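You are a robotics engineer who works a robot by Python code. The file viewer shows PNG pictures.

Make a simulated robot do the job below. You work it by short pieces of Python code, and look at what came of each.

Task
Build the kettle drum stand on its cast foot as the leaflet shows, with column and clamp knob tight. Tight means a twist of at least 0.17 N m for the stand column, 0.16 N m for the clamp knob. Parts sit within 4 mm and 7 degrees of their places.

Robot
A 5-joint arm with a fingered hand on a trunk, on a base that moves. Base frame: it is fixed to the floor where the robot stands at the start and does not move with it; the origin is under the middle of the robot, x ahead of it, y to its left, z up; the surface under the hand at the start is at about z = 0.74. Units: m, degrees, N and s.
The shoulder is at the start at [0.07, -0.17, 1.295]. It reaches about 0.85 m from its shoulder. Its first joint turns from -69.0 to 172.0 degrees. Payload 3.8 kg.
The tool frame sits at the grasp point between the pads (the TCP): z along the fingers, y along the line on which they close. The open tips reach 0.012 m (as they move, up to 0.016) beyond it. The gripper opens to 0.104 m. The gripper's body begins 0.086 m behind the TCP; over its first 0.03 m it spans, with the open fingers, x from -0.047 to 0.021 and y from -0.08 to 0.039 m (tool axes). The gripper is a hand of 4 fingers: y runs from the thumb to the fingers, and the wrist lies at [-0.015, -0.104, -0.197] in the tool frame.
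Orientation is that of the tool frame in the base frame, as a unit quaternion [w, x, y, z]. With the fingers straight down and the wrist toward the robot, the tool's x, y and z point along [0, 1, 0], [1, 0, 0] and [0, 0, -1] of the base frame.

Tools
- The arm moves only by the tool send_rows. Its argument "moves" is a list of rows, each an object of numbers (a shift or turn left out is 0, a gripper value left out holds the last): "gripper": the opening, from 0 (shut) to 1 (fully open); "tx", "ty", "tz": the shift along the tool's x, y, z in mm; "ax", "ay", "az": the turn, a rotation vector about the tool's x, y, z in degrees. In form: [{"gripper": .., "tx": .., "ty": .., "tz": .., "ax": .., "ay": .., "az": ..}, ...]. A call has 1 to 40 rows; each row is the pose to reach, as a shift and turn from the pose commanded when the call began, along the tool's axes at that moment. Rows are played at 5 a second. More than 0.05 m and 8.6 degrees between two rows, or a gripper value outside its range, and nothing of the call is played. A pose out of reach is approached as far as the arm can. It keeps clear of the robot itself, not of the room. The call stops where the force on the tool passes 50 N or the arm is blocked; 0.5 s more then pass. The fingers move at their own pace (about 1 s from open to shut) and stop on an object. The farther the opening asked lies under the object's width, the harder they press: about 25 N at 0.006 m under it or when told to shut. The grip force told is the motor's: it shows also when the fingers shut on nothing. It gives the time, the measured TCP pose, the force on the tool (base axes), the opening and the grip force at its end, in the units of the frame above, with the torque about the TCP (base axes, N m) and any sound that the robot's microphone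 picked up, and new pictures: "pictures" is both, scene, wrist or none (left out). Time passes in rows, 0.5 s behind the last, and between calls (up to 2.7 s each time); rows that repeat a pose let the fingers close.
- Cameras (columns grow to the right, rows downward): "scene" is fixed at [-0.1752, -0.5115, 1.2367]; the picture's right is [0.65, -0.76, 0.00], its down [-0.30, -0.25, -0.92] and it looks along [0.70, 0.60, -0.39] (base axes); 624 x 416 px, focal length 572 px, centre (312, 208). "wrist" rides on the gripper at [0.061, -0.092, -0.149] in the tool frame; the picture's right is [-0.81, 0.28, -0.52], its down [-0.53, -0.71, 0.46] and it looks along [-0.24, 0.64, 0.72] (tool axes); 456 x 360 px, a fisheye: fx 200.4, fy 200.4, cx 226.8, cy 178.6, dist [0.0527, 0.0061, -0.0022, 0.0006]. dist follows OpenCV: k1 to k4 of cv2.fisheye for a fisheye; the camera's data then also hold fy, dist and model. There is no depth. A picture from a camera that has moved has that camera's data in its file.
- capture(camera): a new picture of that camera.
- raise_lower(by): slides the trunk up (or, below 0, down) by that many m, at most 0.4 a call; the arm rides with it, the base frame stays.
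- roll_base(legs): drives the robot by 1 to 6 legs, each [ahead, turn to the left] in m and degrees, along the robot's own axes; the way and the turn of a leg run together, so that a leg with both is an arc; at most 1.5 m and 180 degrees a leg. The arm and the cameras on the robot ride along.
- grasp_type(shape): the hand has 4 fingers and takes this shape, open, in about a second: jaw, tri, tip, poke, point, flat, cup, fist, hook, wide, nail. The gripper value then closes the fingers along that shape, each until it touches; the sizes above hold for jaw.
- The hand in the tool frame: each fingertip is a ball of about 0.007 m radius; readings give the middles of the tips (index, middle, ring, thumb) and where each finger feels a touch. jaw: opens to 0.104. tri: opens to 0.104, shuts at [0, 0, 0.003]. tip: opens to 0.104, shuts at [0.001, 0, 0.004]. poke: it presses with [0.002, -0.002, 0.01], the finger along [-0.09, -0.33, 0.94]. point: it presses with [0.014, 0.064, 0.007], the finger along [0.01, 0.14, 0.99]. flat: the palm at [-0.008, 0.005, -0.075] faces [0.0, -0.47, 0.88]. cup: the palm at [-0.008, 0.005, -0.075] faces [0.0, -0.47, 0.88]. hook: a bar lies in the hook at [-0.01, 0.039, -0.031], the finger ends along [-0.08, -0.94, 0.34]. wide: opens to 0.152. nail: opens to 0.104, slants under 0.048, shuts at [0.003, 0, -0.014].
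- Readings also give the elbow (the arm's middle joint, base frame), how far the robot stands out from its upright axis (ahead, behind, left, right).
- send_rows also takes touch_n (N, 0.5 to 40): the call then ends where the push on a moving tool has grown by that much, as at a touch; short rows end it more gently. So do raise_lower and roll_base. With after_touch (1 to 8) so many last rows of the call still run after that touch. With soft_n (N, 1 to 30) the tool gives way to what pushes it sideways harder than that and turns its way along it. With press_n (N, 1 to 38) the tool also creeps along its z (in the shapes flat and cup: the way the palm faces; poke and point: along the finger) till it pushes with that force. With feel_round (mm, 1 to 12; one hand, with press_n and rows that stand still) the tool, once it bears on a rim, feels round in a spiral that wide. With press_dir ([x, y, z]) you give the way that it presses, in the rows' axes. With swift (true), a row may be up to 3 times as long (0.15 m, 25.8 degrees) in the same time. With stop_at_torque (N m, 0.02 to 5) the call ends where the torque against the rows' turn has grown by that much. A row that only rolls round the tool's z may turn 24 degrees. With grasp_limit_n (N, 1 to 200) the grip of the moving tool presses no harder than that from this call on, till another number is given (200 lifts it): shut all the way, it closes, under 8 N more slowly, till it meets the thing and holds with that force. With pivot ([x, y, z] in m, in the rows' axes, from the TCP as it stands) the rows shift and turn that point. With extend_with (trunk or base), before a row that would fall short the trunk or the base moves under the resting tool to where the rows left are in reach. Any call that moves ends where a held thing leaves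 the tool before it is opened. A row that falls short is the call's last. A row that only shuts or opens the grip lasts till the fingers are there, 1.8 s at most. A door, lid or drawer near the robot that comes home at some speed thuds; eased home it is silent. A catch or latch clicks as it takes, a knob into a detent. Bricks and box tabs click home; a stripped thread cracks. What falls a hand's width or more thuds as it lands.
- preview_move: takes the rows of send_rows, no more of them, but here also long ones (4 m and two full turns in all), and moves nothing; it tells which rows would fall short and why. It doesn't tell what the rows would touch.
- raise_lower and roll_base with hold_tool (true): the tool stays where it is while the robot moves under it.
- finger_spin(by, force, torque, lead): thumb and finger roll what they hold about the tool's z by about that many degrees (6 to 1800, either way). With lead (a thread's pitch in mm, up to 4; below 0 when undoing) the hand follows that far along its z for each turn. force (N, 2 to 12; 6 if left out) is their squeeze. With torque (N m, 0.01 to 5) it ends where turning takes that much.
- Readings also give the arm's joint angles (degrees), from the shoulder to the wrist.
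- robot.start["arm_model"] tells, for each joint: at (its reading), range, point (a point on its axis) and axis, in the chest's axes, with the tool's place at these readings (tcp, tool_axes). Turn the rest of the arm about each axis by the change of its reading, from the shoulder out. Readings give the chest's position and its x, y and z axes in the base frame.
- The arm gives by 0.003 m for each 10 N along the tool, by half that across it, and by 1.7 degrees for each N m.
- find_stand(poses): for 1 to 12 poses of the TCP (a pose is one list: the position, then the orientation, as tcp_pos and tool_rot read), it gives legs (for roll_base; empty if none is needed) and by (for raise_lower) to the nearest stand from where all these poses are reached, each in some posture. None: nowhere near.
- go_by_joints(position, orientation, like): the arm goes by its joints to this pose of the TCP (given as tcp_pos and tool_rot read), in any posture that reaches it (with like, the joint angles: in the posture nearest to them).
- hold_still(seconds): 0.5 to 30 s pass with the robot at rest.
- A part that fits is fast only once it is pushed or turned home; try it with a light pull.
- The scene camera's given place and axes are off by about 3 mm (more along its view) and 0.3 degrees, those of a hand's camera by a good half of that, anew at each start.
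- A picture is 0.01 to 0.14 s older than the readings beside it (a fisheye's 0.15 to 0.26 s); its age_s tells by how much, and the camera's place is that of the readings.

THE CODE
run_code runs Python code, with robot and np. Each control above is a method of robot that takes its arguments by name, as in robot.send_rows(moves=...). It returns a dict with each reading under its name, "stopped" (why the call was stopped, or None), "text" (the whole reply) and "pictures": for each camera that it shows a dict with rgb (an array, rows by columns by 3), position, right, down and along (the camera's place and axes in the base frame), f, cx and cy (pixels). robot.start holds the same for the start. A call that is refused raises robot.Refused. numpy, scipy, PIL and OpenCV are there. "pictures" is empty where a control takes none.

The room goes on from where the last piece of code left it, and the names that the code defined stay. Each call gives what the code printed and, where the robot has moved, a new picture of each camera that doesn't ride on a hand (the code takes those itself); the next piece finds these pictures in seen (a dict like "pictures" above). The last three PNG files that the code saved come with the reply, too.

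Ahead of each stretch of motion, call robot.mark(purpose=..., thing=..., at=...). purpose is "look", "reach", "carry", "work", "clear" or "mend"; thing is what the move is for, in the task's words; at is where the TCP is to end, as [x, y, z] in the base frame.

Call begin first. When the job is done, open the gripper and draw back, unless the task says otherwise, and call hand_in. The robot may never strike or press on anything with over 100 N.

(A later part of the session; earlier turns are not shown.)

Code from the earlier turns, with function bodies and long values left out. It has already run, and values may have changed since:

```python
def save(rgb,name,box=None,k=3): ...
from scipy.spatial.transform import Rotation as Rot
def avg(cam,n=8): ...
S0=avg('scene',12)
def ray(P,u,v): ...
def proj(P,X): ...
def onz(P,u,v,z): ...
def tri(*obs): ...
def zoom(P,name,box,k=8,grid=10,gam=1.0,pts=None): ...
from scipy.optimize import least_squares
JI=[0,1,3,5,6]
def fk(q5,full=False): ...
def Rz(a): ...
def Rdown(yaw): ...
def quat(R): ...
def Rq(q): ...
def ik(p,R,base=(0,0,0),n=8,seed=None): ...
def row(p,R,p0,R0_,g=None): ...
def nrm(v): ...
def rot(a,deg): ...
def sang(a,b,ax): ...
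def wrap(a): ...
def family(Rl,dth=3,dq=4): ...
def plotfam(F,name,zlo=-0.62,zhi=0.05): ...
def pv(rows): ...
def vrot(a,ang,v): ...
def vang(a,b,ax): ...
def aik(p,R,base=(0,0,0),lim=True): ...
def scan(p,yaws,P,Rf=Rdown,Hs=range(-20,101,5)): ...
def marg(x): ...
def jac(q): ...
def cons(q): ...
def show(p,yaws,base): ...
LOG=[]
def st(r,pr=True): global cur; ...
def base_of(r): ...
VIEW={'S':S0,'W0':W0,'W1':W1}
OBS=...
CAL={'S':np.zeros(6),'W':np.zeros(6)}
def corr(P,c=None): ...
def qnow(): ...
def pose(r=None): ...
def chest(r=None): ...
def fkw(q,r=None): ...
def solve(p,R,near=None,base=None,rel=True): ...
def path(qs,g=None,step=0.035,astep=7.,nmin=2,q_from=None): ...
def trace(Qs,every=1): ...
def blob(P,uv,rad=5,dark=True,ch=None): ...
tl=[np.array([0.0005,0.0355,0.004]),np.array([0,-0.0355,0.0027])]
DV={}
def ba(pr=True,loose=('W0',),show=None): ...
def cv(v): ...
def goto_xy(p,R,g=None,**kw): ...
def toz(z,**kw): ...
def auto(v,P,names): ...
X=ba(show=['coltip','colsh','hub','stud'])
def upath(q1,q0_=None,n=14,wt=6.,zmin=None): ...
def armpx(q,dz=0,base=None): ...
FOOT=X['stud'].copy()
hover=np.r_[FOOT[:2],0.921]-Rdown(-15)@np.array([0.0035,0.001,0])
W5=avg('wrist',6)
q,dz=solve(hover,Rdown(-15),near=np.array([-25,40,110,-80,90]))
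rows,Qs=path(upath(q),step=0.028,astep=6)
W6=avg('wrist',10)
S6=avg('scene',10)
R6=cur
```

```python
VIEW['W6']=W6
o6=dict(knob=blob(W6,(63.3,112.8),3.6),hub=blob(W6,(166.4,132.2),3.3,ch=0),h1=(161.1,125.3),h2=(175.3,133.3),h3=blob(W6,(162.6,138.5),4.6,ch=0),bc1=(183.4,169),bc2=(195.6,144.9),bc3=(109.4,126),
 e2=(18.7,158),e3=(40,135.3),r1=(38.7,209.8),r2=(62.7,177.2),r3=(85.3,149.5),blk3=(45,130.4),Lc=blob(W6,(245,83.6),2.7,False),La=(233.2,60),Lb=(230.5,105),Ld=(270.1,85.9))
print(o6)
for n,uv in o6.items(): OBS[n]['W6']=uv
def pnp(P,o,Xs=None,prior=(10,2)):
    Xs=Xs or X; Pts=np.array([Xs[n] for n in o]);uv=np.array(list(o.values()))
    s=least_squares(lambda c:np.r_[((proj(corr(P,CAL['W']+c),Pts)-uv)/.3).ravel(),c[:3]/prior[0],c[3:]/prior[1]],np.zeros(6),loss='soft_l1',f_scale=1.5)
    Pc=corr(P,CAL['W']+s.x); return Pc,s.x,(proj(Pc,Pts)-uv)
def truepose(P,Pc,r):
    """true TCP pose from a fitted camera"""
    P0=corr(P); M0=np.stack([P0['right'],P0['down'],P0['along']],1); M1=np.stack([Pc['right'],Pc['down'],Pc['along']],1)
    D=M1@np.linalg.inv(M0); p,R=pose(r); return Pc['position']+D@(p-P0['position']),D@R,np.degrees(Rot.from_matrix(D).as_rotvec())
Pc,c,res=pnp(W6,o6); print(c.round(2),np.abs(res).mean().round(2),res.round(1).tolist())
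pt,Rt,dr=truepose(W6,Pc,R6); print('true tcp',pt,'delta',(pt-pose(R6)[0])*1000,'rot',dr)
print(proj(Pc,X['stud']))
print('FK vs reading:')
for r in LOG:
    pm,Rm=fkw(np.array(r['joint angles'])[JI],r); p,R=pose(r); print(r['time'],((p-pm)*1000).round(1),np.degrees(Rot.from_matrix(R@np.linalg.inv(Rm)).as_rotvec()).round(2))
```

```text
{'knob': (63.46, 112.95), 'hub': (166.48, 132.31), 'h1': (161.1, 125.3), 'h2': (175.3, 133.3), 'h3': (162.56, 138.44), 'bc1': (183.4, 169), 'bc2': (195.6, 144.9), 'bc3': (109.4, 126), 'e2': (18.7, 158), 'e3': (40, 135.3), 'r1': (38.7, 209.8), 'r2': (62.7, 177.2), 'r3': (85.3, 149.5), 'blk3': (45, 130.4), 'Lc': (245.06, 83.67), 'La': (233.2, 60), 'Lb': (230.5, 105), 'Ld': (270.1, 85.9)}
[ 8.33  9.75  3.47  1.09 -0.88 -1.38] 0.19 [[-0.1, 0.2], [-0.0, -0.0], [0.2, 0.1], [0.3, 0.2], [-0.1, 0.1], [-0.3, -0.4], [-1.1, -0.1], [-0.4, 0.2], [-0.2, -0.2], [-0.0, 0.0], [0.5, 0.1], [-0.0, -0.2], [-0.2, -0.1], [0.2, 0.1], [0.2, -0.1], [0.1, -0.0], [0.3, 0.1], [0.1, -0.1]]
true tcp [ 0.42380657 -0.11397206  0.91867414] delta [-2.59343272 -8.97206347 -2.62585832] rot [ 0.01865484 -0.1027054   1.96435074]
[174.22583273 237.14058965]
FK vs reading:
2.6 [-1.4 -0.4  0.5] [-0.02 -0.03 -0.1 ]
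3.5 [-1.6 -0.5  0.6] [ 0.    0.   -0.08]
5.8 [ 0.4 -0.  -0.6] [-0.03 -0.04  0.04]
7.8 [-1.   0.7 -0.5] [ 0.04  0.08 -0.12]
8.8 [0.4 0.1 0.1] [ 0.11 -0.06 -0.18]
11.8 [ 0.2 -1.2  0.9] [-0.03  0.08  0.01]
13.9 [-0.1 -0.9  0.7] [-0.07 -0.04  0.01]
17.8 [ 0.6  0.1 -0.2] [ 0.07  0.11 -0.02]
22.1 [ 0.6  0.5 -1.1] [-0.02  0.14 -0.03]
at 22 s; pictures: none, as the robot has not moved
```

```python
RD_={'W0':robot.start,'W1':LOG[0],'W2':LOG[3],'W3':LOG[5],'W6':R6}
DQ=np.zeros(5)
def dT(r,dq):
    q=np.array(r['joint angles'])[JI]; p0,Ra=fkw(q,r); p1,Rb=fkw(q+dq,r); D=Rb@np.linalg.inv(Ra); return D,p1-D@p0
def moved(P,D,t):
    Q=dict(P); Q['position']=D@P['position']+t
    for k in('right','down','along'): Q[k]=D@P[k]
    return Q
HAND=[('S',LOG[3],tl[0],(371.2,159.6),.8),('S',LOG[3],tl[1],(382.7,173.3),.8),('W2',LOG[3],tl[0],(233.3,189.5),1.5)]
LEVEL=[['bc1','bc2','bc3'],['e1','e2','e3'],['r1','r2','r3'],['hub','h1','h2','h3']]
def ba(pr=True,show=None,sq=1.0,sv=(.5,.12)):
    global DQ
    names=list(OBS); X0=np.array([X[n] if n in X else tri(*[(VIEW[v],*uv) for v,uv in OBS[n].items()])[0] for n in names])*1000
    wv=[k for k in VIEW if k!='S']; m=17+6*len(wv)
    idx={v:([i for i,n in enumerate(names) if v in OBS[n]],np.array([OBS[n][v] for n in names if v in OBS[n]])) for v in VIEW}
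    cache={}
    def DT(r,dq):
        k=(r['time'],tuple(dq))
        if k not in cache: cache[k]=dT(r,dq)
        return cache[k]
    def f(x):
        cs,cw,dq=x[:6],x[6:12],x[12:17]; Xp=x[m:].reshape(-1,3)/1000; dv=x[17:m].reshape(-1,6)
        V={k:corr(moved(VIEW[k],*DT(RD_[k],dq)),cw+dv[i]) for i,k in enumerate(wv)}; V['S']=corr(VIEW['S'],cs)
        r=[cs/[3,3,5,.3,.3,.3],cw/[1.8,1.8,2.5,.2,.2,.2],dq/sq]+[dv[i]/np.repeat(sv,3) for i,k in enumerate(wv)]
        for v,(ii,uv) in idx.items():
            if ii: r.append(((proj(V[v],Xp[ii])-uv)/0.25).ravel())
        for v,rd,t_,uv,sg in HAND:
            p,R=pose(rd);D,t=DT(rd,dq); r.append((proj(V[v],D@(p+R@t_)+t)-uv)/sg)
        for g in LEVEL:
            z=np.array([Xp[names.index(n),2] for n in g]); r.append((z-z.mean())*1000/.3)
        return np.concatenate(r)
    s=least_squares(f,np.r_[CAL['S'],CAL['W'],DQ,np.zeros(m-17),X0.ravel()],loss='soft_l1',f_scale=2.5,max_nfev=40)
    CAL['S']=s.x[:6];CAL['W']=s.x[6:12];DQ=s.x[12:17]; Xn=dict(zip(names,s.x[m:].reshape(-1,3)/1000))
    for i,k in enumerate(wv): DV[k]=s.x[17+6*i:23+6*i]
    cov=np.linalg.inv(s.jac.T@s.jac); sd=np.sqrt(np.diag(cov))
    if pr:
        print('cost',s.cost,CAL['S'].round(2),CAL['W'].round(2),'dq',DQ.round(2),'sd',sd[:17].round(2)); print({k:v.round(2).tolist() for k,v in DV.items()})
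        for i,n in enumerate(names):
            if show is None or n in show: print(n,(Xn[n]*1000).round(1),sd[m+3*i:m+3+3*i].round(1),{v:(proj(cv(v),Xn[n])-uv).round(1).tolist() for v,uv in OBS[n].items()})
    return Xn
def cv(v): return corr(VIEW[v]) if v=='S' else corr(moved(VIEW[v],*dT(RD_[v],DQ)),CAL['W']+DV[v])
X=ba()
```

```text
cost 103.06076008826844 [ 1.96  2.75  2.93 -0.32  0.06  0.54] [0.51 0.38 2.73 0.15 0.01 0.07] dq [-1.02 -0.5  -0.78  0.53 -0.04] sd [2.08 2.35 2.06 0.14 0.14 0.14 0.82 0.93 1.53 0.14 0.17 0.19 0.15 0.17 0.16 0.26 0.25]
{'W0': [-0.39, -0.16, -0.26, 0.09, 0.07, -0.09], 'W1': [0.04, -0.28, -0.1, -0.14, 0.09, 0.13], 'W2': [0.16, -0.14, 0.84, -0.15, 0.09, 0.11], 'W3': [-0.29, 0.25, -0.41, -0.06, 0.01, 0.19], 'W6': [0.54, 0.37, 0.15, 1.09, -0.42, -0.63]}
stud [ 430.9 -108.1  778. ] [1.3 1.  2.1] {'S': [0.2, 0.1], 'W0': [-0.2, -0.0]}
coltip [639.1  27.2 912.9] [1.5 1.1 2.1] {'S': [0.4, 0.2], 'W0': [-0.3, -0.1], 'W1': [0.2, -0.2], 'W2': [-0.1, 0.0]}
colsh [638.   27.  862.7] [1.5 1.2 2.1] {'S': [-0.1, -0.2], 'W0': [-0.2, 0.3], 'W1': [0.1, -0.2], 'W2': [0.2, -0.1], 'W3': [-0.1, 0.2]}
hub [624.8 -48.5 769.8] [1.6 1.2 2.2] {'S': [0.1, 0.0], 'W0': [-0.0, 0.1], 'W1': [0.0, -0.0], 'W2': [0.1, -0.0], 'W3': [-0.1, 0.0], 'W6': [0.0, -0.1]}
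h1 [636.3 -33.8 769.9] [1.6 1.2 2.2] {'S': [-0.1, 0.0], 'W0': [0.2, 0.2], 'W1': [-0.1, -0.2], 'W2': [0.0, 0.1], 'W3': [-0.0, -0.1], 'W6': [0.2, 0.1]}
h2 [631.7 -66.2 769.7] [1.6 1.2 2.2] {'S': [-0.1, -0.0], 'W0': [-0.2, 0.0], 'W1': [-0.1, 0.1], 'W2': [0.1, -0.0], 'W3': [0.1, -0.0], 'W6': [0.3, 0.0]}
h3 [606.  -45.6 769.8] [1.5 1.2 2.2] {'S': [0.3, -0.1], 'W0': [-0.1, 0.1], 'W1': [-0.1, -0.1], 'W2': [0.1, -0.0], 'W3': [-0.2, -0.0], 'W6': [0.0, -0.0]}
knob [586.1 151.3 754.4] [1.6 1.3 2.3] {'S': [0.2, -0.1], 'W0': [0.2, 0.2], 'W1': [-0.0, 0.2], 'W2': [0.0, 0.2], 'W3': [0.0, -0.3], 'W6': [-0.4, -0.0]}
bc1 [ 576.9 -105.5  743.6] [1.5 1.2 2.2] {'S': [-0.1, 0.6], 'W0': [0.0, -0.3], 'W1': [0.1, 0.5], 'W6': [-0.1, -0.3]}
bc2 [ 648.4 -117.   743.5] [1.7 1.3 2.2] {'S': [-0.1, -0.1], 'W0': [0.3, 0.1], 'W1': [-0.1, 0.1], 'W2': [-0.0, -0.0], 'W3': [0.1, 0.3], 'W6': [-1.1, -0.2]}
bc3 [606.4  61.5 743.6] [1.6 1.3 2.2] {'S': [-0.3, -0.1], 'W0': [0.4, -0.2], 'W2': [-0.3, 0.6], 'W3': [0.3, -0.1], 'W6': [-0.4, 0.0]}
r1 [398.7  69.9 816. ] [1.2 1.  2. ] {'S': [0.0, -0.3], 'W1': [-0.3, -0.8], 'W6': [0.7, 0.2]}
r2 [447.1  61.  815.8] [1.2 0.9 2. ] {'S': [0.0, -0.0], 'W1': [-0.1, -0.0], 'W2': [-0.1, -0.3], 'W6': [0.4, 0.1]}
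e1 [414.6 165.9 775.1] [1.3 1.1 2.1] {'S': [0.0, 0.0], 'W1': [-0.1, 0.1], 'W2': [0.1, -0.0]}
e2 [463.7 157.  775.1] [1.4 1.1 2.1] {'S': [-0.1, 0.0], 'W1': [0.3, 0.1], 'W2': [0.1, 0.2], 'W6': [-0.4, -0.0]}
e3 [512.7 148.4 775. ] [1.4 1.2 2.1] {'S': [-0.2, -0.0], 'W1': [0.4, 0.2], 'W2': [0.0, 0.1], 'W6': [-0.2, -0.0]}
k1 [408.2 130.  773.8] [1.3 1.  2.1] {'S': [0.1, -0.0], 'W1': [-0.1, -0.1], 'W2': [0.0, 0.1]}
blk [396.1 180.1 758.8] [1.3 1.2 2.2] {'S': [0.0, 0.2], 'W1': [0.0, 0.4], 'W2': [0.0, -0.4]}
tc [347.2 292.1 734.1] [1.5 1.5 2.4] {'S': [0.1, 0.0], 'W1': [-0.1, -0.1]}
r3 [495.7  52.5 815.8] [1.3 1.  2. ] {'S': [-0.2, -0.0], 'W2': [-0.0, -0.1], 'W6': [0.3, -0.0]}
blk3 [534.2 155.9 758.8] [1.5 1.2 2.3] {'W1': [0.2, -0.1], 'W2': [-0.0, 0.1], 'W6': [-0.1, 0.1]}
Lc [ 728.7 -149.   889.3] [1.7 1.4 2.2] {'S': [0.0, 0.0], 'W0': [0.0, -0.1], 'W1': [0.0, 0.1], 'W2': [-0.1, -0.1], 'W6': [0.0, -0.0]}
La [ 749.2 -104.3  912.3] [1.8 1.4 2.2] {'S': [0.1, 0.0], 'W0': [-0.1, -0.0], 'W2': [0.0, -0.0], 'W6': [0.1, 0.0]}
Lb [ 701.3 -144.8  843. ] [1.7 1.3 2.2] {'S': [0.1, -0.1], 'W0': [-0.0, -0.0], 'W1': [-0.2, -0.0], 'W2': [-0.1, -0.0], 'W6': [0.2, 0.0]}
Ld [ 735.6 -197.2  912.5] [1.9 1.5 2.2] {'S': [-0.1, 0.0], 'W0': [0.1, -0.1], 'W6': [-0.0, 0.1]}
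at 22 s; pictures: none, as the robot has not moved
```

```python
from scipy.ndimage import map_coordinates
GRP={'W0':'a','W1':'a','W2':'b','W3':'b','W6':'c'}; GE={}
HAND=[('S','W2',LOG[3],tl[0],(371.2,159.6),.8),('S','W2',LOG[3],tl[1],(382.7,173.3),.8),('W2','W2',LOG[3],tl[0],(233.3,189.5),1.5)]
def frame(P): return np.stack([P['right'],P['down'],P['along']],1)
def ba(pr=True,show=None,sg_=(4,.7),sv=(.4,.1)):
    names=list(OBS); X0=np.array([X[n] if n in X else tri(*[(VIEW[v],*uv) for v,uv in OBS[n].items()])[0] for n in names])*1000
    wv=[k for k in VIEW if k!='S']; gs=sorted(set(GRP[k] for k in wv)); m1=12+6*len(gs); m=m1+6*len(wv)
    idx={v:([i for i,n in enumerate(names) if v in OBS[n]],np.array([OBS[n][v] for n in names if v in OBS[n]])) for v in VIEW}
    def f(x):
        cs,cw=x[:6],x[6:12]; Xp=x[m:].reshape(-1,3)/1000; ge=x[12:m1].reshape(-1,6); dv=x[m1:m].reshape(-1,6)
        V={k:corr(VIEW[k],cw+ge[gs.index(GRP[k])]+dv[i]) for i,k in enumerate(wv)}; V['S']=corr(VIEW['S'],cs)
        r=[cs/[3,3,5,.3,.3,.3],cw/[1.8,1.8,2.5,.2,.2,.2],(ge/np.repeat(sg_,3)).ravel(),(dv/np.repeat(sv,3)).ravel()]
        for v,(ii,uv) in idx.items():
            if ii: r.append(((proj(V[v],Xp[ii])-uv)/0.25).ravel())
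        for v,w_,rd,t_,uv,sg in HAND:
            p,R=pose(rd);P0=corr(VIEW[w_],cw); Pw=V[w_]['position']+frame(V[w_])@np.linalg.inv(frame(P0))@(p+R@t_-P0['position']); r.append((proj(V[v],Pw)-uv)/sg)
        for g in LEVEL:
            z=np.array([Xp[names.index(n),2] for n in g]); r.append((z-z.mean())*1000/.25)
        return np.concatenate(r)
    s=least_squares(f,np.r_[CAL['S'],CAL['W'],np.zeros(m-12),X0.ravel()],loss='soft_l1',f_scale=2.5,max_nfev=40)
    CAL['S']=s.x[:6];CAL['W']=s.x[6:12]; Xn=dict(zip(names,s.x[m:].reshape(-1,3)/1000))
    for i,g in enumerate(gs): GE[g]=s.x[12+6*i:18+6*i]
    for i,k in enumerate(wv): DV[k]=GE[GRP[k]]+s.x[m1+6*i:m1+6+6*i]
    cov=np.linalg.inv(s.jac.T@s.jac); sd=np.sqrt(np.diag(cov))
    if pr:
        print('cost',s.cost,CAL['S'].round(2),CAL['W'].round(2),'sd',sd[:12].round(2))
        for k in wv:
            pt,Rt,dr=truepose(VIEW[k],cv(k),RD_[k]); print(k,'true-read',((pt-pose(RD_[k])[0])*1000).round(1),dr.round(2))
        for i,n in enumerate(names):
            if show is None or n in show: print(n,(Xn[n]*1000).round(1),sd[m+3*i:m+3+3*i].round(1),{v:(proj(cv(v),Xn[n])-uv).round(1).tolist() for v,uv in OBS[n].items()})
    return Xn
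def cv(v): return corr(VIEW[v]) if v=='S' else corr(VIEW[v],CAL['W']+DV[v])
del OBS['bc2']['W6']
X=ba()
```

```text
cost 46.13070203084842 [ 2.08  0.62 -1.26  0.04 -0.16  0.18] [ 0.28  1.08  0.33 -0.02 -0.1  -0.03] sd [2.1  2.36 2.69 0.14 0.18 0.14 0.97 1.03 1.69 0.17 0.18 0.18]
W0 true-read [-0.4 -0.   1.1] [-0.02  0.03 -0.25]
W1 true-read [ 0.1 -0.5  1. ] [-0.08 -0.   -0.32]
W2 true-read [ 2.1 -2.2  0.5] [-0.16  0.06 -0.37]
W3 true-read [ 1.2 -2.3  0.5] [-0.08  0.13 -0.44]
W6 true-read [-2.6 -7.4 -1.4] [-0.11  0.02  1.55]
stud [ 431.6 -104.7  785.2] [2.3 1.9 2.7] {'S': [0.0, 0.0], 'W0': [-0.0, -0.0]}
coltip [638.1  31.2 922.5] [3.2 2.5 2.6] {'S': [0.5, 0.2], 'W0': [-0.2, -0.1], 'W1': [0.2, -0.2], 'W2': [-0.2, 0.0]}
colsh [637.6  31.2 872.2] [3.2 2.5 2.7] {'S': [0.1, -0.2], 'W0': [-0.1, 0.3], 'W1': [0.0, -0.2], 'W2': [0.2, -0.2], 'W3': [-0.1, 0.2]}
hub [625.7 -44.2 778.6] [3.2 2.4 2.8] {'S': [0.1, -0.0], 'W0': [-0.0, 0.0], 'W1': [0.0, -0.0], 'W2': [0.1, -0.0], 'W3': [-0.1, 0.0], 'W6': [-0.1, -0.1]}
h1 [637.1 -29.5 778.8] [3.3 2.4 2.9] {'S': [-0.0, 0.0], 'W0': [0.2, 0.1], 'W1': [-0.1, -0.2], 'W2': [0.0, 0.1], 'W3': [-0.0, -0.1], 'W6': [0.1, 0.1]}
h2 [632.7 -62.  778.6] [3.2 2.4 2.8] {'S': [-0.1, -0.0], 'W0': [-0.2, 0.0], 'W1': [-0.1, 0.1], 'W2': [0.1, -0.0], 'W3': [0.1, -0.0], 'W6': [0.2, 0.1]}
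h3 [606.8 -41.5 778.6] [3.1 2.3 2.8] {'S': [0.3, -0.2], 'W0': [-0.2, 0.0], 'W1': [-0.0, -0.1], 'W2': [0.1, 0.0], 'W3': [-0.2, 0.1], 'W6': [-0.1, -0.0]}
knob [586.3 156.5 762.6] [3.2 2.7 3. ] {'S': [0.2, -0.0], 'W0': [-0.1, 0.0], 'W1': [-0.1, 0.1], 'W2': [0.2, 0.2], 'W3': [-0.0, -0.3], 'W6': [-0.1, 0.1]}
bc1 [ 578.1 -101.6  752.1] [3.  2.2 2.9] {'S': [-0.1, 0.5], 'W0': [0.0, -0.2], 'W1': [0.2, 0.5], 'W6': [-0.3, -0.3]}
bc2 [ 650.  -112.4  752.1] [3.3 2.4 2.9] {'S': [-0.2, -0.1], 'W0': [0.2, 0.0], 'W1': [-0.2, 0.1], 'W2': [-0.1, -0.1], 'W3': [0.2, 0.1]}
bc3 [607.   66.2 752.1] [3.2 2.5 2.9] {'S': [-0.2, -0.1], 'W0': [0.3, -0.3], 'W2': [-0.2, 0.5], 'W3': [0.2, -0.1], 'W6': [-0.3, 0.1]}
r1 [397.2  72.4 823.6] [2.2 2.  2.7] {'S': [0.1, -0.2], 'W1': [-0.3, -0.3], 'W6': [0.3, 0.1]}
r2 [446.3  64.2 823.5] [2.4 2.1 2.7] {'S': [0.2, 0.0], 'W1': [0.1, 0.1], 'W2': [-0.2, -0.1], 'W6': [0.0, -0.1]}
e1 [413.4 169.5 782.7] [2.5 2.4 2.8] {'S': [-0.0, -0.0], 'W1': [-0.1, 0.1], 'W2': [0.1, -0.0]}
e2 [462.6 161.1 782.7] [2.7 2.4 2.8] {'S': [-0.2, 0.1], 'W1': [0.2, 0.1], 'W2': [-0.0, 0.2], 'W6': [-0.2, -0.2]}
e3 [512.  153.  782.8] [2.9 2.5 2.9] {'S': [-0.3, 0.1], 'W1': [0.3, 0.1], 'W2': [0.0, 0.1], 'W6': [-0.0, 0.0]}
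k1 [407.2 133.5 781.1] [2.4 2.2 2.8] {'S': [0.0, -0.0], 'W1': [-0.0, -0.1], 'W2': [-0.0, 0.1]}
blk [394.9 183.8 766.1] [2.5 2.4 2.9] {'S': [-0.0, 0.2], 'W1': [0.1, 0.4], 'W2': [0.0, -0.4]}
tc [345.5 296.  740.9] [2.5 2.9 3.1] {'S': [0.0, 0.0], 'W1': [-0.0, -0.0]}
r3 [495.3  56.  823.6] [2.6 2.2 2.7] {'S': [-0.0, 0.1], 'W2': [0.1, 0.1], 'W6': [-0.1, -0.0]}
blk3 [533.6 160.7 767.1] [3.  2.6 3. ] {'W1': [0.1, -0.1], 'W2': [-0.1, -0.0], 'W6': [0.1, 0.1]}
Lc [ 728.9 -144.5  899.3] [3.6 2.6 2.7] {'S': [-0.1, -0.0], 'W0': [0.1, 0.0], 'W1': [-0.0, 0.1], 'W2': [-0.0, -0.1], 'W6': [0.1, -0.0]}
La [748.9 -99.8 922.8] [3.7 2.6 2.7] {'S': [0.0, -0.0], 'W0': [-0.1, 0.0], 'W2': [0.0, -0.0], 'W6': [0.1, 0.0]}
Lb [ 702.  -140.4  852.7] [3.5 2.5 2.7] {'S': [0.1, -0.2], 'W0': [-0.0, 0.0], 'W1': [-0.2, -0.1], 'W2': [-0.0, -0.1], 'W6': [0.2, 0.0]}
Ld [ 736.5 -192.6  922.4] [3.7 2.6 2.7] {'S': [-0.1, 0.0], 'W0': [0.1, 0.0], 'W6': [-0.0, -0.0]}
at 22 s; pictures: none, as the robot has not moved
```

```python
def find_edges(P,uv,nr,rng_=2.5,ch=None):
    """move each point along its normal to the strongest colour edge"""
    im=np.asarray(P['rgb'],float)**.6; s=np.arange(-rng_-1,rng_+1.01,.1); tn=np.stack([-nr[:,1],nr[:,0]],1)
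    prof=0
    for o in(-.7,0,.7):
        pts=uv[:,None]+s[None,:,None]*nr[:,None]+o*tn[:,None]
        prof=prof+np.stack([map_coordinates(im[...,c],[pts[...,1],pts[...,0]],order=3,mode='nearest') for c in range(3)],-1)/3
    if ch is not None: prof=(prof@np.array(ch,float))[...,None]
    g=np.linalg.norm(prof[:,10:]-prof[:,:-10],axis=-1)[:,5:-5]; ss=s[10:-10]; i=g.argmax(1)
    ok=(i>0)&(i<len(ss)-1); return uv+ss[i][:,None]*nr,g.max(1)*ok
def cyl_sil(P,a,d,r,ts,side):
    d=nrm(np.array(d,float));pts=[]
    for t in ts:
        c=a+d*t; v=P['position']-c; v=v-d*(v@d); L=np.linalg.norm(v); v/=L; w=np.cross(d,v); s=r/L
        pts.append(c+r*(v*s+side*w*np.sqrt(1-s*s)))
    return np.array(pts)
def circ(c,r,angs,d=(0,0,1)):
    d=nrm(np.array(d,float));e1=nrm(np.cross([0,1,0],d));e2=np.cross(d,e1);a=np.radians(angs)
    return np.array(c)+r*(np.cos(a)[:,None]*e1+np.sin(a)[:,None]*e2)
def fitmodel(fun,x0,prior,rngs=(3,2,1.5),thr=.35,draw=None):
    """fun(x)-> list of (camera, 3D curve points)"""
    x0=np.array(x0,float);x=x0.copy();prior=np.array(prior,float)
    for rg in rngs:
        E=[]
        for P,pts,*o in fun(x):
            uv=proj(P,pts);t=np.gradient(uv,axis=0);t/=np.linalg.norm(t,axis=1,keepdims=True);nr=np.stack([t[:,1],-t[:,0]],1)
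            e,g=find_edges(P,uv,nr,rg,*o);E.append((e,nr,(g>thr)*1.))
        def f(y): return np.concatenate([((proj(c[0],c[1])-e)*nr).sum(1)*w/.35 for c,(e,nr,w) in zip(fun(y),E)]+[(y-x0)/prior])
        s=least_squares(f,x,loss='cauchy',f_scale=1.5,x_scale=prior);x=s.x
    sd=np.sqrt(np.diag(np.linalg.inv(s.jac.T@s.jac)))
    print('fit',x.round(2),'sd',sd.round(2),'res',[(int(w.sum()),round(float(np.sqrt(np.median((((proj(c[0],c[1])-e)*nr).sum(1)**2)[w>0]))),2)) if w.sum() else 0 for c,(e,nr,w) in zip(fun(x),E)])
    return x
def overlay(fun,x,P,name,box,k,gam=.7):
    pts=[proj(c[0],c[1]) for c in fun(x) if c[0] is P]; zoom(P,name,box,k,gam=gam,pts=np.vstack(pts))
Wc=cv('W6'); Sc=corr(S6); S0c=corr(S0); W0c=cv('W0')
A=lambda a,b,n=14: np.linspace(a,b,n)
def foot(x):
    c=x[:2]/1000; C=lambda z:np.r_[c,z/1000]
    return [(Wc,circ(C(x[2]),x[3]/1000,A(-20,120,20))),(Wc,circ(C(x[2]),x[3]/1000,A(130,260,20))),(S0c,circ(C(x[2]),x[3]/1000,A(-50,115,30))),(W0c,circ(C(x[2]),x[3]/1000,A(-170,60,30))),
      (S0c,cyl_sil(S0c,C(775),(0,0,1),x[4]/1000,A(0,.007,6),1)),(S0c,cyl_sil(S0c,C(775),(0,0,1),x[4]/1000,A(0,.007,6),-1))]
xf=fitmodel(foot,[431.6,-104.7,749,90,5],[5,5,5,8,1],rngs=(4,3,2,1.5))
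def colm(x):
    a=np.r_[x[:3]]/1000;d=np.array([np.radians(x[3]),np.radians(x[4]),1]);r=x[5]/1000
    return [(Sc,cyl_sil(Sc,a,d,r,A(.003,.085,30),1)),(Sc,cyl_sil(Sc,a,d,r,A(.003,.085,30),-1)),(Sc,circ(a,r,A(160,270,10),d)),
            (Wc,cyl_sil(Wc,a,d,r,A(.003,.11,30),1)),(Wc,cyl_sil(Wc,a,d,r,A(.003,.06,20),-1)),(Wc,circ(a,r,A(60,200,10),d)),(Wc,circ(a+d*.12,r,A(50,170,10),d))]
xc=fitmodel(colm,[428,-110,810,0,0,14],[8,8,5,3,3,1],rngs=(4,3,2,1.5),thr=.15)
both=lambda _:foot(xf)+colm(xc)
overlay(both,None,Wc,'a.png',(100,180,260,310),8);overlay(both,None,Sc,'b.png',(335,180,405,320),8);overlay(both,None,S0c,'c.png',(300,270,440,365),8)
```

```text
fit [ 431.5  -104.44  753.78   90.09    4.29] sd [0.14 0.14 0.23 0.12 0.2 ] res [(12, 0.17), (19, 0.3), (30, 0.07), (26, 0.15), (6, 0.35), (6, 0.06)]
fit [ 423.63 -111.72  811.6    -1.14    1.75   13.46] sd [0.16 0.12 0.24 0.19 0.13 0.07] res [(28, 0.55), (30, 0.19), (10, 0.21), (23, 0.3), (20, 0.17), (9, 0.11), (10, 0.54)]
at 22 s; pictures: a.png, b.png, c.png
```

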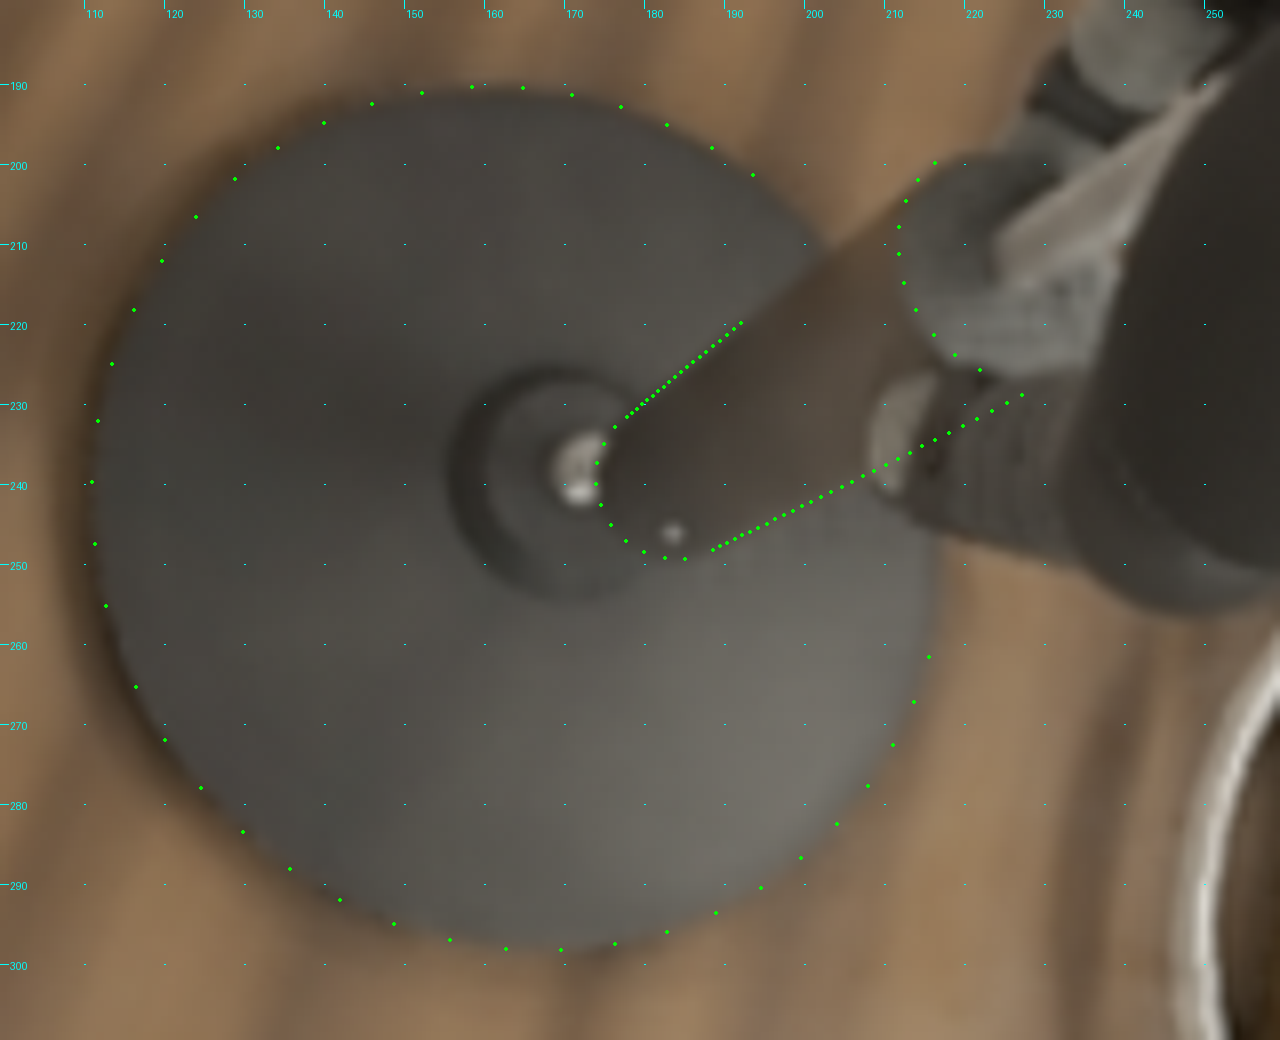

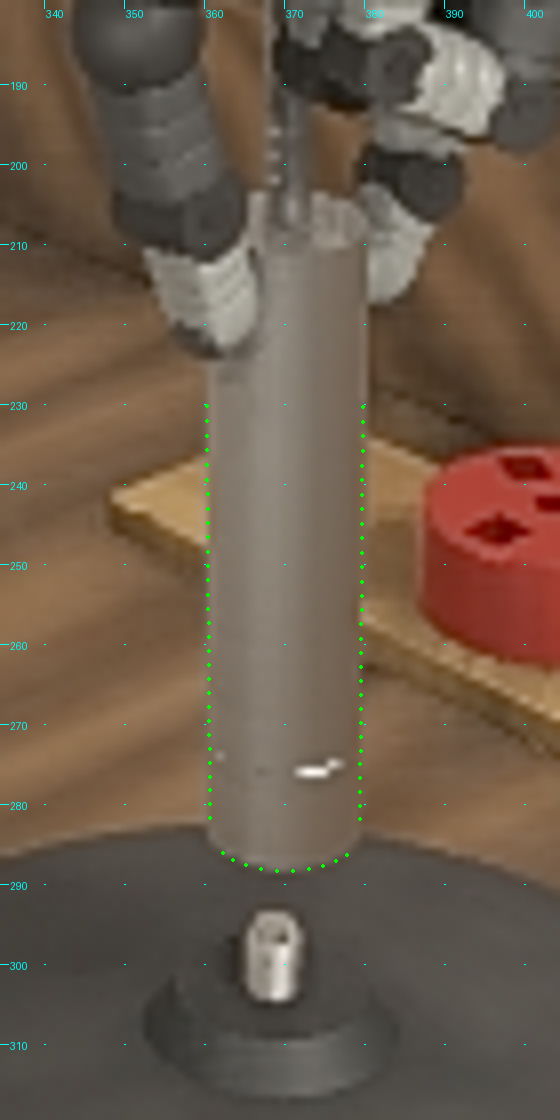

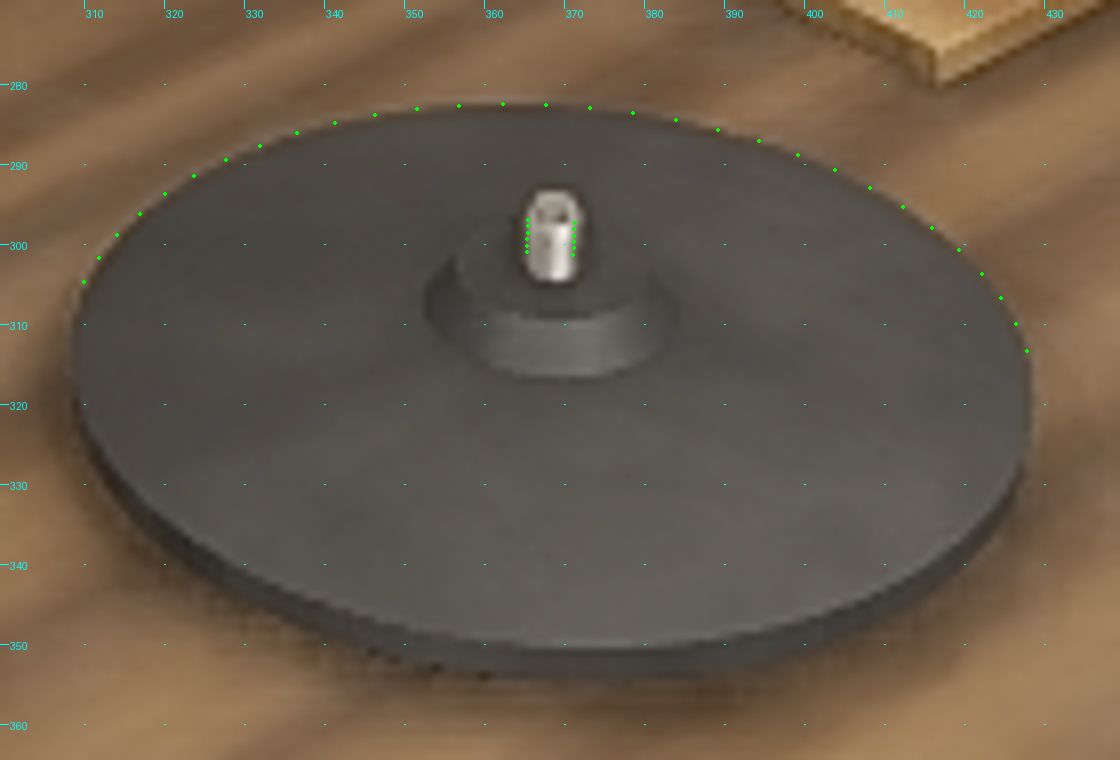

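```python
def shift(dp,rotv=(0,0,0),piv=None):
    """new TCP pose (reading frame): point piv (offset from TCP) moves by dp, tool turns by rotv (deg)"""
    p,R=pose(); D=Rot.from_rotvec(np.radians(rotv)).as_matrix(); piv=np.zeros(3) if piv is None else np.array(piv)
    return p+piv+np.array(dp)-D@piv, D@R
pn,Rn=shift([0.0079,0.0072,-0.021],(1.4,0.9,0),[0,0,-0.108]); print(pn)
robot.mark(purpose='carry',thing='stand column',at=(pn-[0,0,0.012]).tolist())
q,dz=solve(pn,Rn); print(q-qnow(),dz)
rows,Qs=path(q,nmin=2); trace(Qs)
st(robot.send_rows(moves=rows)); toz(pn[2])
W7=avg('wrist',10); S7=avg('scene',10); R7=cur
LM={'knob':(True,None,.006),'hub':(True,0,.0062),'h1':(True,0,.008),'h2':(True,0,.008),'h3':(True,0,.0085),'Lc':(False,None,.0042),'La':(True,None,.007),'Lb':(True,None,.007),'Ld':(True,None,.007)}
def warp_track(Pref,Pc,n,half=7,srch=4,normal=(0,0,1)):
    """find landmark n in Pc by matching a plane-warped patch of the reference view"""
    uv=proj(Pc,X[n]); u0,v0=np.round(uv).astype(int); nr=nrm(np.array(normal,float))
    H_,W_=Pc['rgb'].shape[:2]
    if not(half<u0<W_-half and half<v0<H_-half): return None
    g=np.arange(-half,half+1); P3=[]
    for dv in g:
        for du in g:
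            r=ray(Pc,uv[0]+du,uv[1]+dv); P3.append(Pc['position']+r*((X[n]-Pc['position'])@nr)/(r@nr))
    ur=proj(Pref,np.array(P3)); smp=lambda P,u:np.stack([map_coordinates(np.asarray(P['rgb'],float)[...,c]**.6,[u[:,1],u[:,0]],order=1,mode='nearest') for c in range(3)],1)
    T=smp(Pref,ur);T-=T.mean(0); G=np.array([(du,dv) for dv in g for du in g],float)
    ims=np.asarray(Pc['rgb'],float)**.6
    def sc(o):
        u=uv+o+G; I=np.stack([map_coordinates(ims[...,c],[u[:,1],u[:,0]],order=1,mode='nearest') for c in range(3)],1);I-=I.mean(0); return (I*T).sum()/np.sqrt((I*I).sum()*(T*T).sum()+1e-9)
    best=np.zeros(2)
    for stp,k in((1,srch),(.3,3),(.1,3)):
        c=[best+stp*np.array([a,b]) for a in range(-k,k+1) for b in range(-k,k+1)]; s=[sc(o) for o in c]; best=c[int(np.argmax(s))]
    return uv+best,max(s)
LN=nrm(np.cross(X['La']-X['Lb'],X['Ld']-X['Lb']))
def locate(P,r,ref,c0,names,srch=4,minc=.8):
    Pc=corr(P,CAL['W']+c0);o={}
    for n in names:
        t=warp_track(ref,Pc,n,half=5,srch=srch,normal=LN if n[0]=='L' else (0,0,1))
        if t and t[1]>minc:o[n]=tuple(t[0])
    Pc,c,res=pnp(P,o); pt,Rt,dr=truepose(P,Pc,r)
    print('landmarks',list(o),'res',np.abs(res).mean().round(2),np.abs(res).max().round(1),'true-read',((pt-pose(r)[0])*1000).round(1),dr.round(2))
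    return Pc,c,o
W7c,c7,o7=locate(W7,R7,cv('W6'),DV['W6'],list(o6))
Wc=W7c;Sc=corr(S7)
xc=fitmodel(colm,[431.5,-104.5,790.6,0,0,13.6],[5,5,5,3,3,.3],rngs=(3,2,1.5),thr=.15)
both=lambda _:colm(xc)+[(P,circ(np.r_[xf[:2],z]/1000,r,A(0,340,18))) for P in(Wc,Sc) for z,r in((772,.019),)]
overlay(both,None,Wc,'a.png',(150,190,250,270),12);overlay(both,None,Sc,'b.png',(335,200,405,325),9)
```

```text
[ 0.43599622 -0.10043857  0.90025444]
[ 2.97926121 -3.30473215 -6.93494033  5.31009819 -2.86524532] 0.006983624792811938
    [-26.  41. 112. -74.  84.] [ 0.429 -0.105  0.915] tilt 0.7 yaw -15
    [-24.  39. 108. -71.  82.] [ 0.433 -0.102  0.901] tilt 1.6 yaw -15
    [-23.  38. 106. -70.  82.] [ 0.435 -0.101  0.894] tilt 2.0 yaw -15
    [-23.  38. 106. -70.  82.] [ 0.435 -0.101  0.894] tilt 2.0 yaw -15
t 23.2 stop None | tcp [0.4351, -0.098, 0.8955] yaw -14.9 zaxis [-0.016  0.028 -0.999] | F [0.2, 0.2, 5.7] T [-0.02, 0.02, 0.01] | w 0.0193 24.9 | q [-22.9, 38.4, 0.0, 106.5, 0.0, -70.3, 81.1] chest [-0.103, -0.0434, 1.4235]
    {'touch': [[0.0014, 0.0139, 0.0042], None, None, [0.002, -0.0128, 0.0033]], "joints allow a turn about the tool's z of": [0.0, 0.0]}
t 23.8 stop None | tcp [0.4348, -0.101, 0.8982] yaw -15.1 zaxis [-0.019  0.025 -0.999] | F [0.2, 0.5, -2.0] T [-0.05, 0.03, -0.03] | w 0.0193 24.8 | q [-23.1, 38.5, 0.0, 106.5, 0.0, -70.3, 81.2] chest [-0.1015, -0.044, 1.4258]
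    {'touch': [[0.0003, 0.0143, 0.0042], None, None, [0.002, -0.0138, 0.0029]]}
landmarks ['knob', 'hub', 'h1', 'h2', 'h3', 'bc1', 'bc2', 'bc3', 'Lc', 'La', 'Lb', 'Ld'] res 0.12 0.4 true-read [ 0.5 -0.5  0.8] [-0.08  0.19 -0.39]
fit [ 428.4  -104.45  793.04    1.58    0.69   13.75] sd [0.24 0.19 0.27 0.23 0.18 0.07] res [(29, 0.19), (27, 0.2), (10, 0.19), (22, 0.74), (14, 0.57), (4, 0.98), (5, 0.48)]
at 24 s; pictures: scene, a.png, b.png
```

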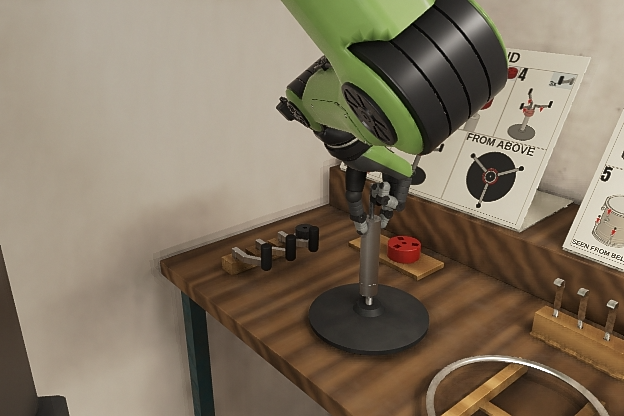

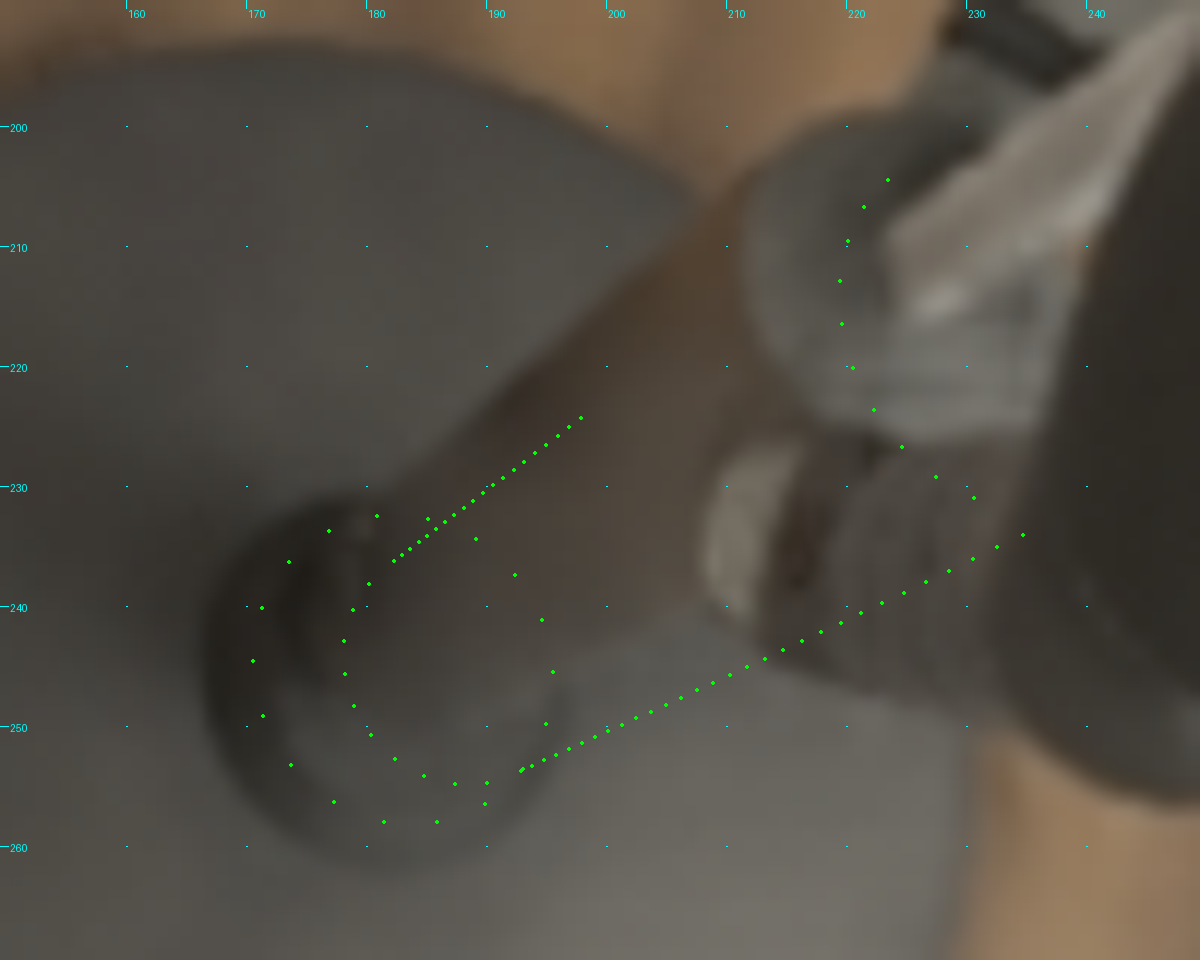

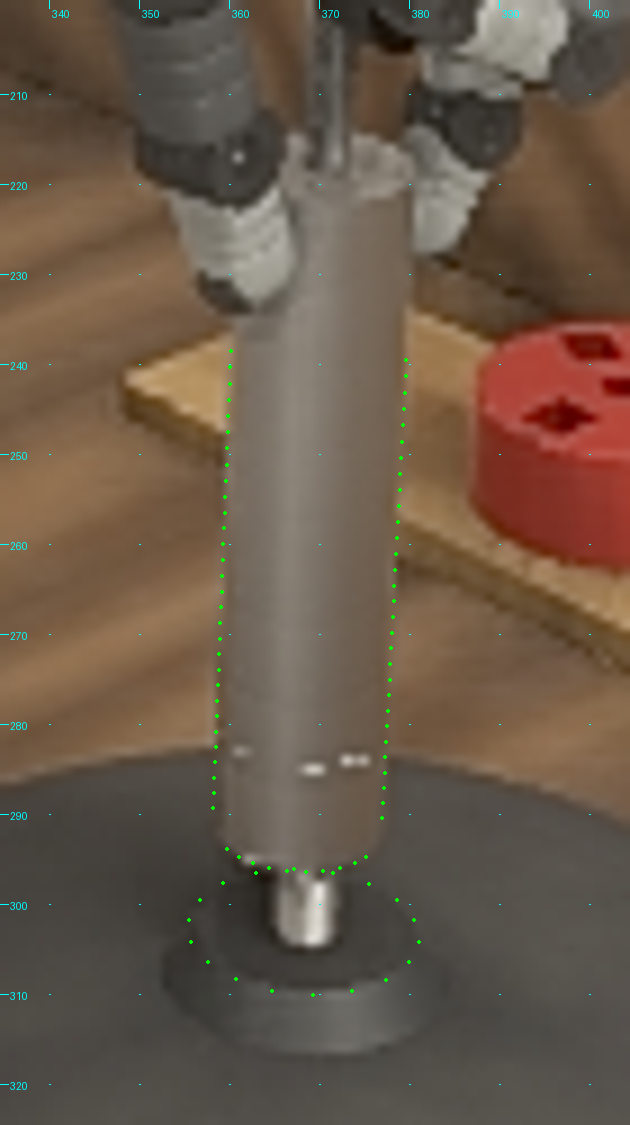

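```python
c_=robot.capture(camera='wrist'); print(c_['text'],c_['taken'],c_['pictures']['wrist']['age_s'])
W8=avg('wrist',10); S8=avg('scene',10)
print(np.abs(W8['rgb']-W7['rgb']).mean(),np.abs(S8['rgb']-S7['rgb']).mean(),W8['position'],W7['position'])
W8c,c8,o8=locate(W8,R7,cv('W6'),np.zeros(6),list(o6))
Wc=W8c;Sc=corr(S8)
p,R=pose(R7); print(p+R@np.array([.0035,0.001,.11]))
def colm(x):
    a=np.r_[x[:3]]/1000;d=np.array([np.radians(x[3]),np.radians(x[4]),1]);r=x[5]/1000
    return [(Sc,cyl_sil(Sc,a,d,r,A(.003,.085,30),1)),(Sc,cyl_sil(Sc,a,d,r,A(.003,.085,30),-1)),(Sc,circ(a,r,A(160,270,10),d)),
            (Wc,cyl_sil(Wc,a,d,r,A(.015,.065,20),1)),(Wc,cyl_sil(Wc,a,d,r,A(.01,.11,30),-1)),(Wc,circ(a+d*.12,r,A(20,200,14),d))]
xc=fitmodel(colm,[434.5,-97,788,1,0,13.7],[5,5,5,3,3,.3],rngs=(3,2,1.5),thr=.15)
both=lambda _:colm(xc)+[(P,circ(np.r_[xf[:2],z]/1000,r,A(0,340,18))) for P in(Wc,Sc) for z,r in((773,.018),)]
overlay(both,None,Wc,'a.png',(150,190,250,270),12);overlay(both,None,Sc,'b.png',(335,200,405,325),9)
```

```text
taken  0.236
1.24894147985705 0.2722358337442472 [ 0.366  -0.0206  1.0518] [ 0.366  -0.0206  1.0518]
landmarks ['knob', 'hub', 'h1', 'h2', 'h3', 'bc1', 'bc2', 'bc3', 'e2', 'e3', 'r1', 'r2', 'r3', 'blk3', 'Lc', 'La', 'Lb', 'Ld'] res 0.12 0.6 true-read [ 0.2 -0.9  0. ] [ 0.06  0.01 -0.35]
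[ 0.43453903 -0.09508848  0.78829897]
fit [ 435.61 -100.95  786.87    0.12    1.44   13.34] sd [0.17 0.15 0.39 0.16 0.15 0.07] res [(28, 0.29), (29, 0.26), (9, 0.5), (20, 0.34), (30, 0.1), (13, 0.3)]
at 24 s; pictures: a.png, b.png
```

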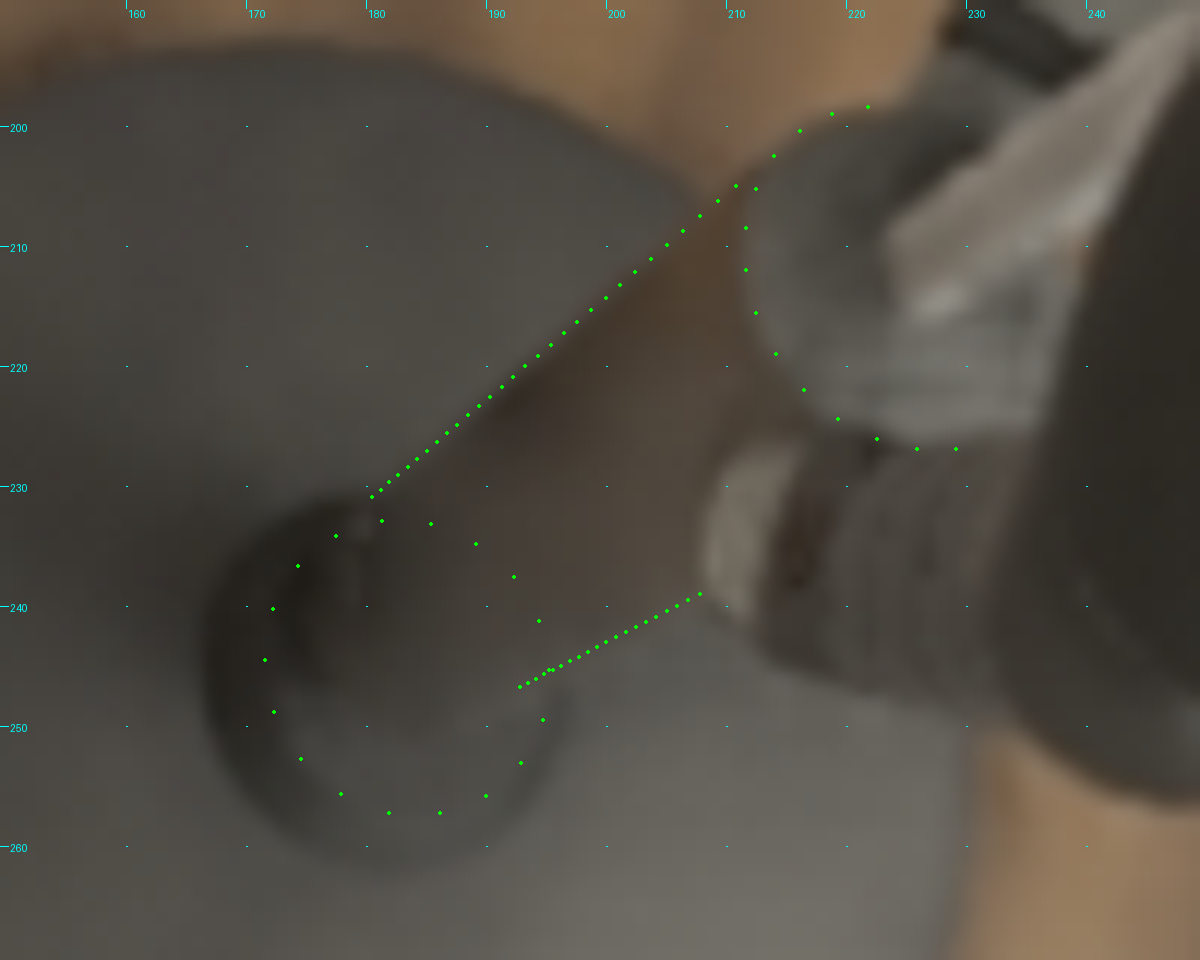

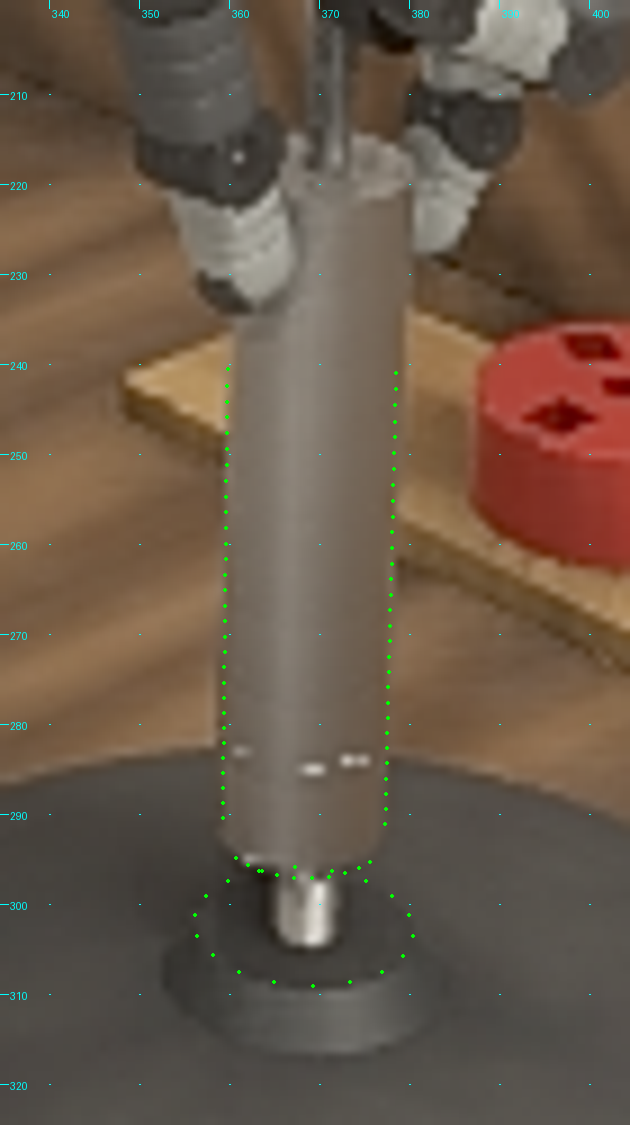

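```python
def colm(x):
    a=np.r_[x[:3]]/1000;d=np.array([np.radians(x[3]),np.radians(x[4]),1]);r=x[5]/1000;r2=x[6]/1000
    return [(Sc,cyl_sil(Sc,a,d,r,A(.003,.085,30),1)),(Sc,cyl_sil(Sc,a,d,r,A(.003,.11,30),-1)),(Sc,circ(a,r,A(160,270,10),d)),
            (Wc,cyl_sil(Wc,a,d,r2,A(.015,.065,20),1)),(Wc,cyl_sil(Wc,a,d,r2,A(.01,.11,30),-1)),(Wc,circ(a+d*x[7]/1000,r2,A(20,200,14),d))]
xc=fitmodel(colm,[435,-100,787,1,0.7,14,14,120],[5,5,5,3,3,.5,.5,6],rngs=(3,2,1.5),thr=.15)
def boss(x):
    C=lambda z:np.r_[x[:2],z]/1000
    return [(Wc,circ(C(x[2]),x[3]/1000,A(60,250,22))),(S0c,circ(C(x[2]),x[3]/1000,A(125,290,22))),(Wc,circ(C(x[4]),x[5]/1000,A(60,220,22))),(S0c,circ(C(x[4]),x[5]/1000,A(125,290,22))),
            (S0c,cyl_sil(S0c,C(775),(0,0,1),x[6]/1000,A(0,.007,6),1)),(S0c,cyl_sil(S0c,C(775),(0,0,1),x[6]/1000,A(0,.007,6),-1))]
xb=fitmodel(boss,[431.5,-104.5,763,23,773,18.5,4.5],[4,4,3,2,3,2,1],rngs=(2,1.5,1.2),thr=.1)
both=lambda _:colm(xc)+boss(xb)
overlay(both,None,Wc,'a.png',(150,190,250,270),12,.55);overlay(both,None,Sc,'b.png',(335,200,405,325),9);overlay(both,None,S0c,'c.png',(345,285,395,325),16,.5)
p,R=pose(R7);pt,Rt,_=truepose(W8,W8c,R7);d=np.array([np.radians(xc[3]),np.radians(xc[4]),1])
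print('in tool: bottom',Rt.T@(xc[:3]/1000-pt)*1000,'top',Rt.T@(xc[:3]/1000+d*xc[7]/1000-pt)*1000)
```

```text
fit [ 434.76 -100.28  788.42    1.31    0.68   13.84   13.17  114.74] sd [0.19 0.16 0.27 0.18 0.15 0.09 0.08 0.62] res [(29, 0.2), (28, 0.25), (10, 0.24), (18, 0.31), (30, 0.09), (13, 0.19)]
fit [ 431.44 -104.69  764.02   23.87  772.16   17.93    4.4 ] sd [0.17 0.11 0.22 0.16 0.26 0.2  0.21] res [(22, 0.1), (22, 0.1), (21, 0.19), (22, 0.09), (6, 0.45), (6, 0.13)]
in tool: bottom [ -0.70927926   2.16052097 109.8164395 ] top [ 3.64418977  1.37144787 -4.87389466]
at 24 s; pictures: a.png, b.png, c.png
```

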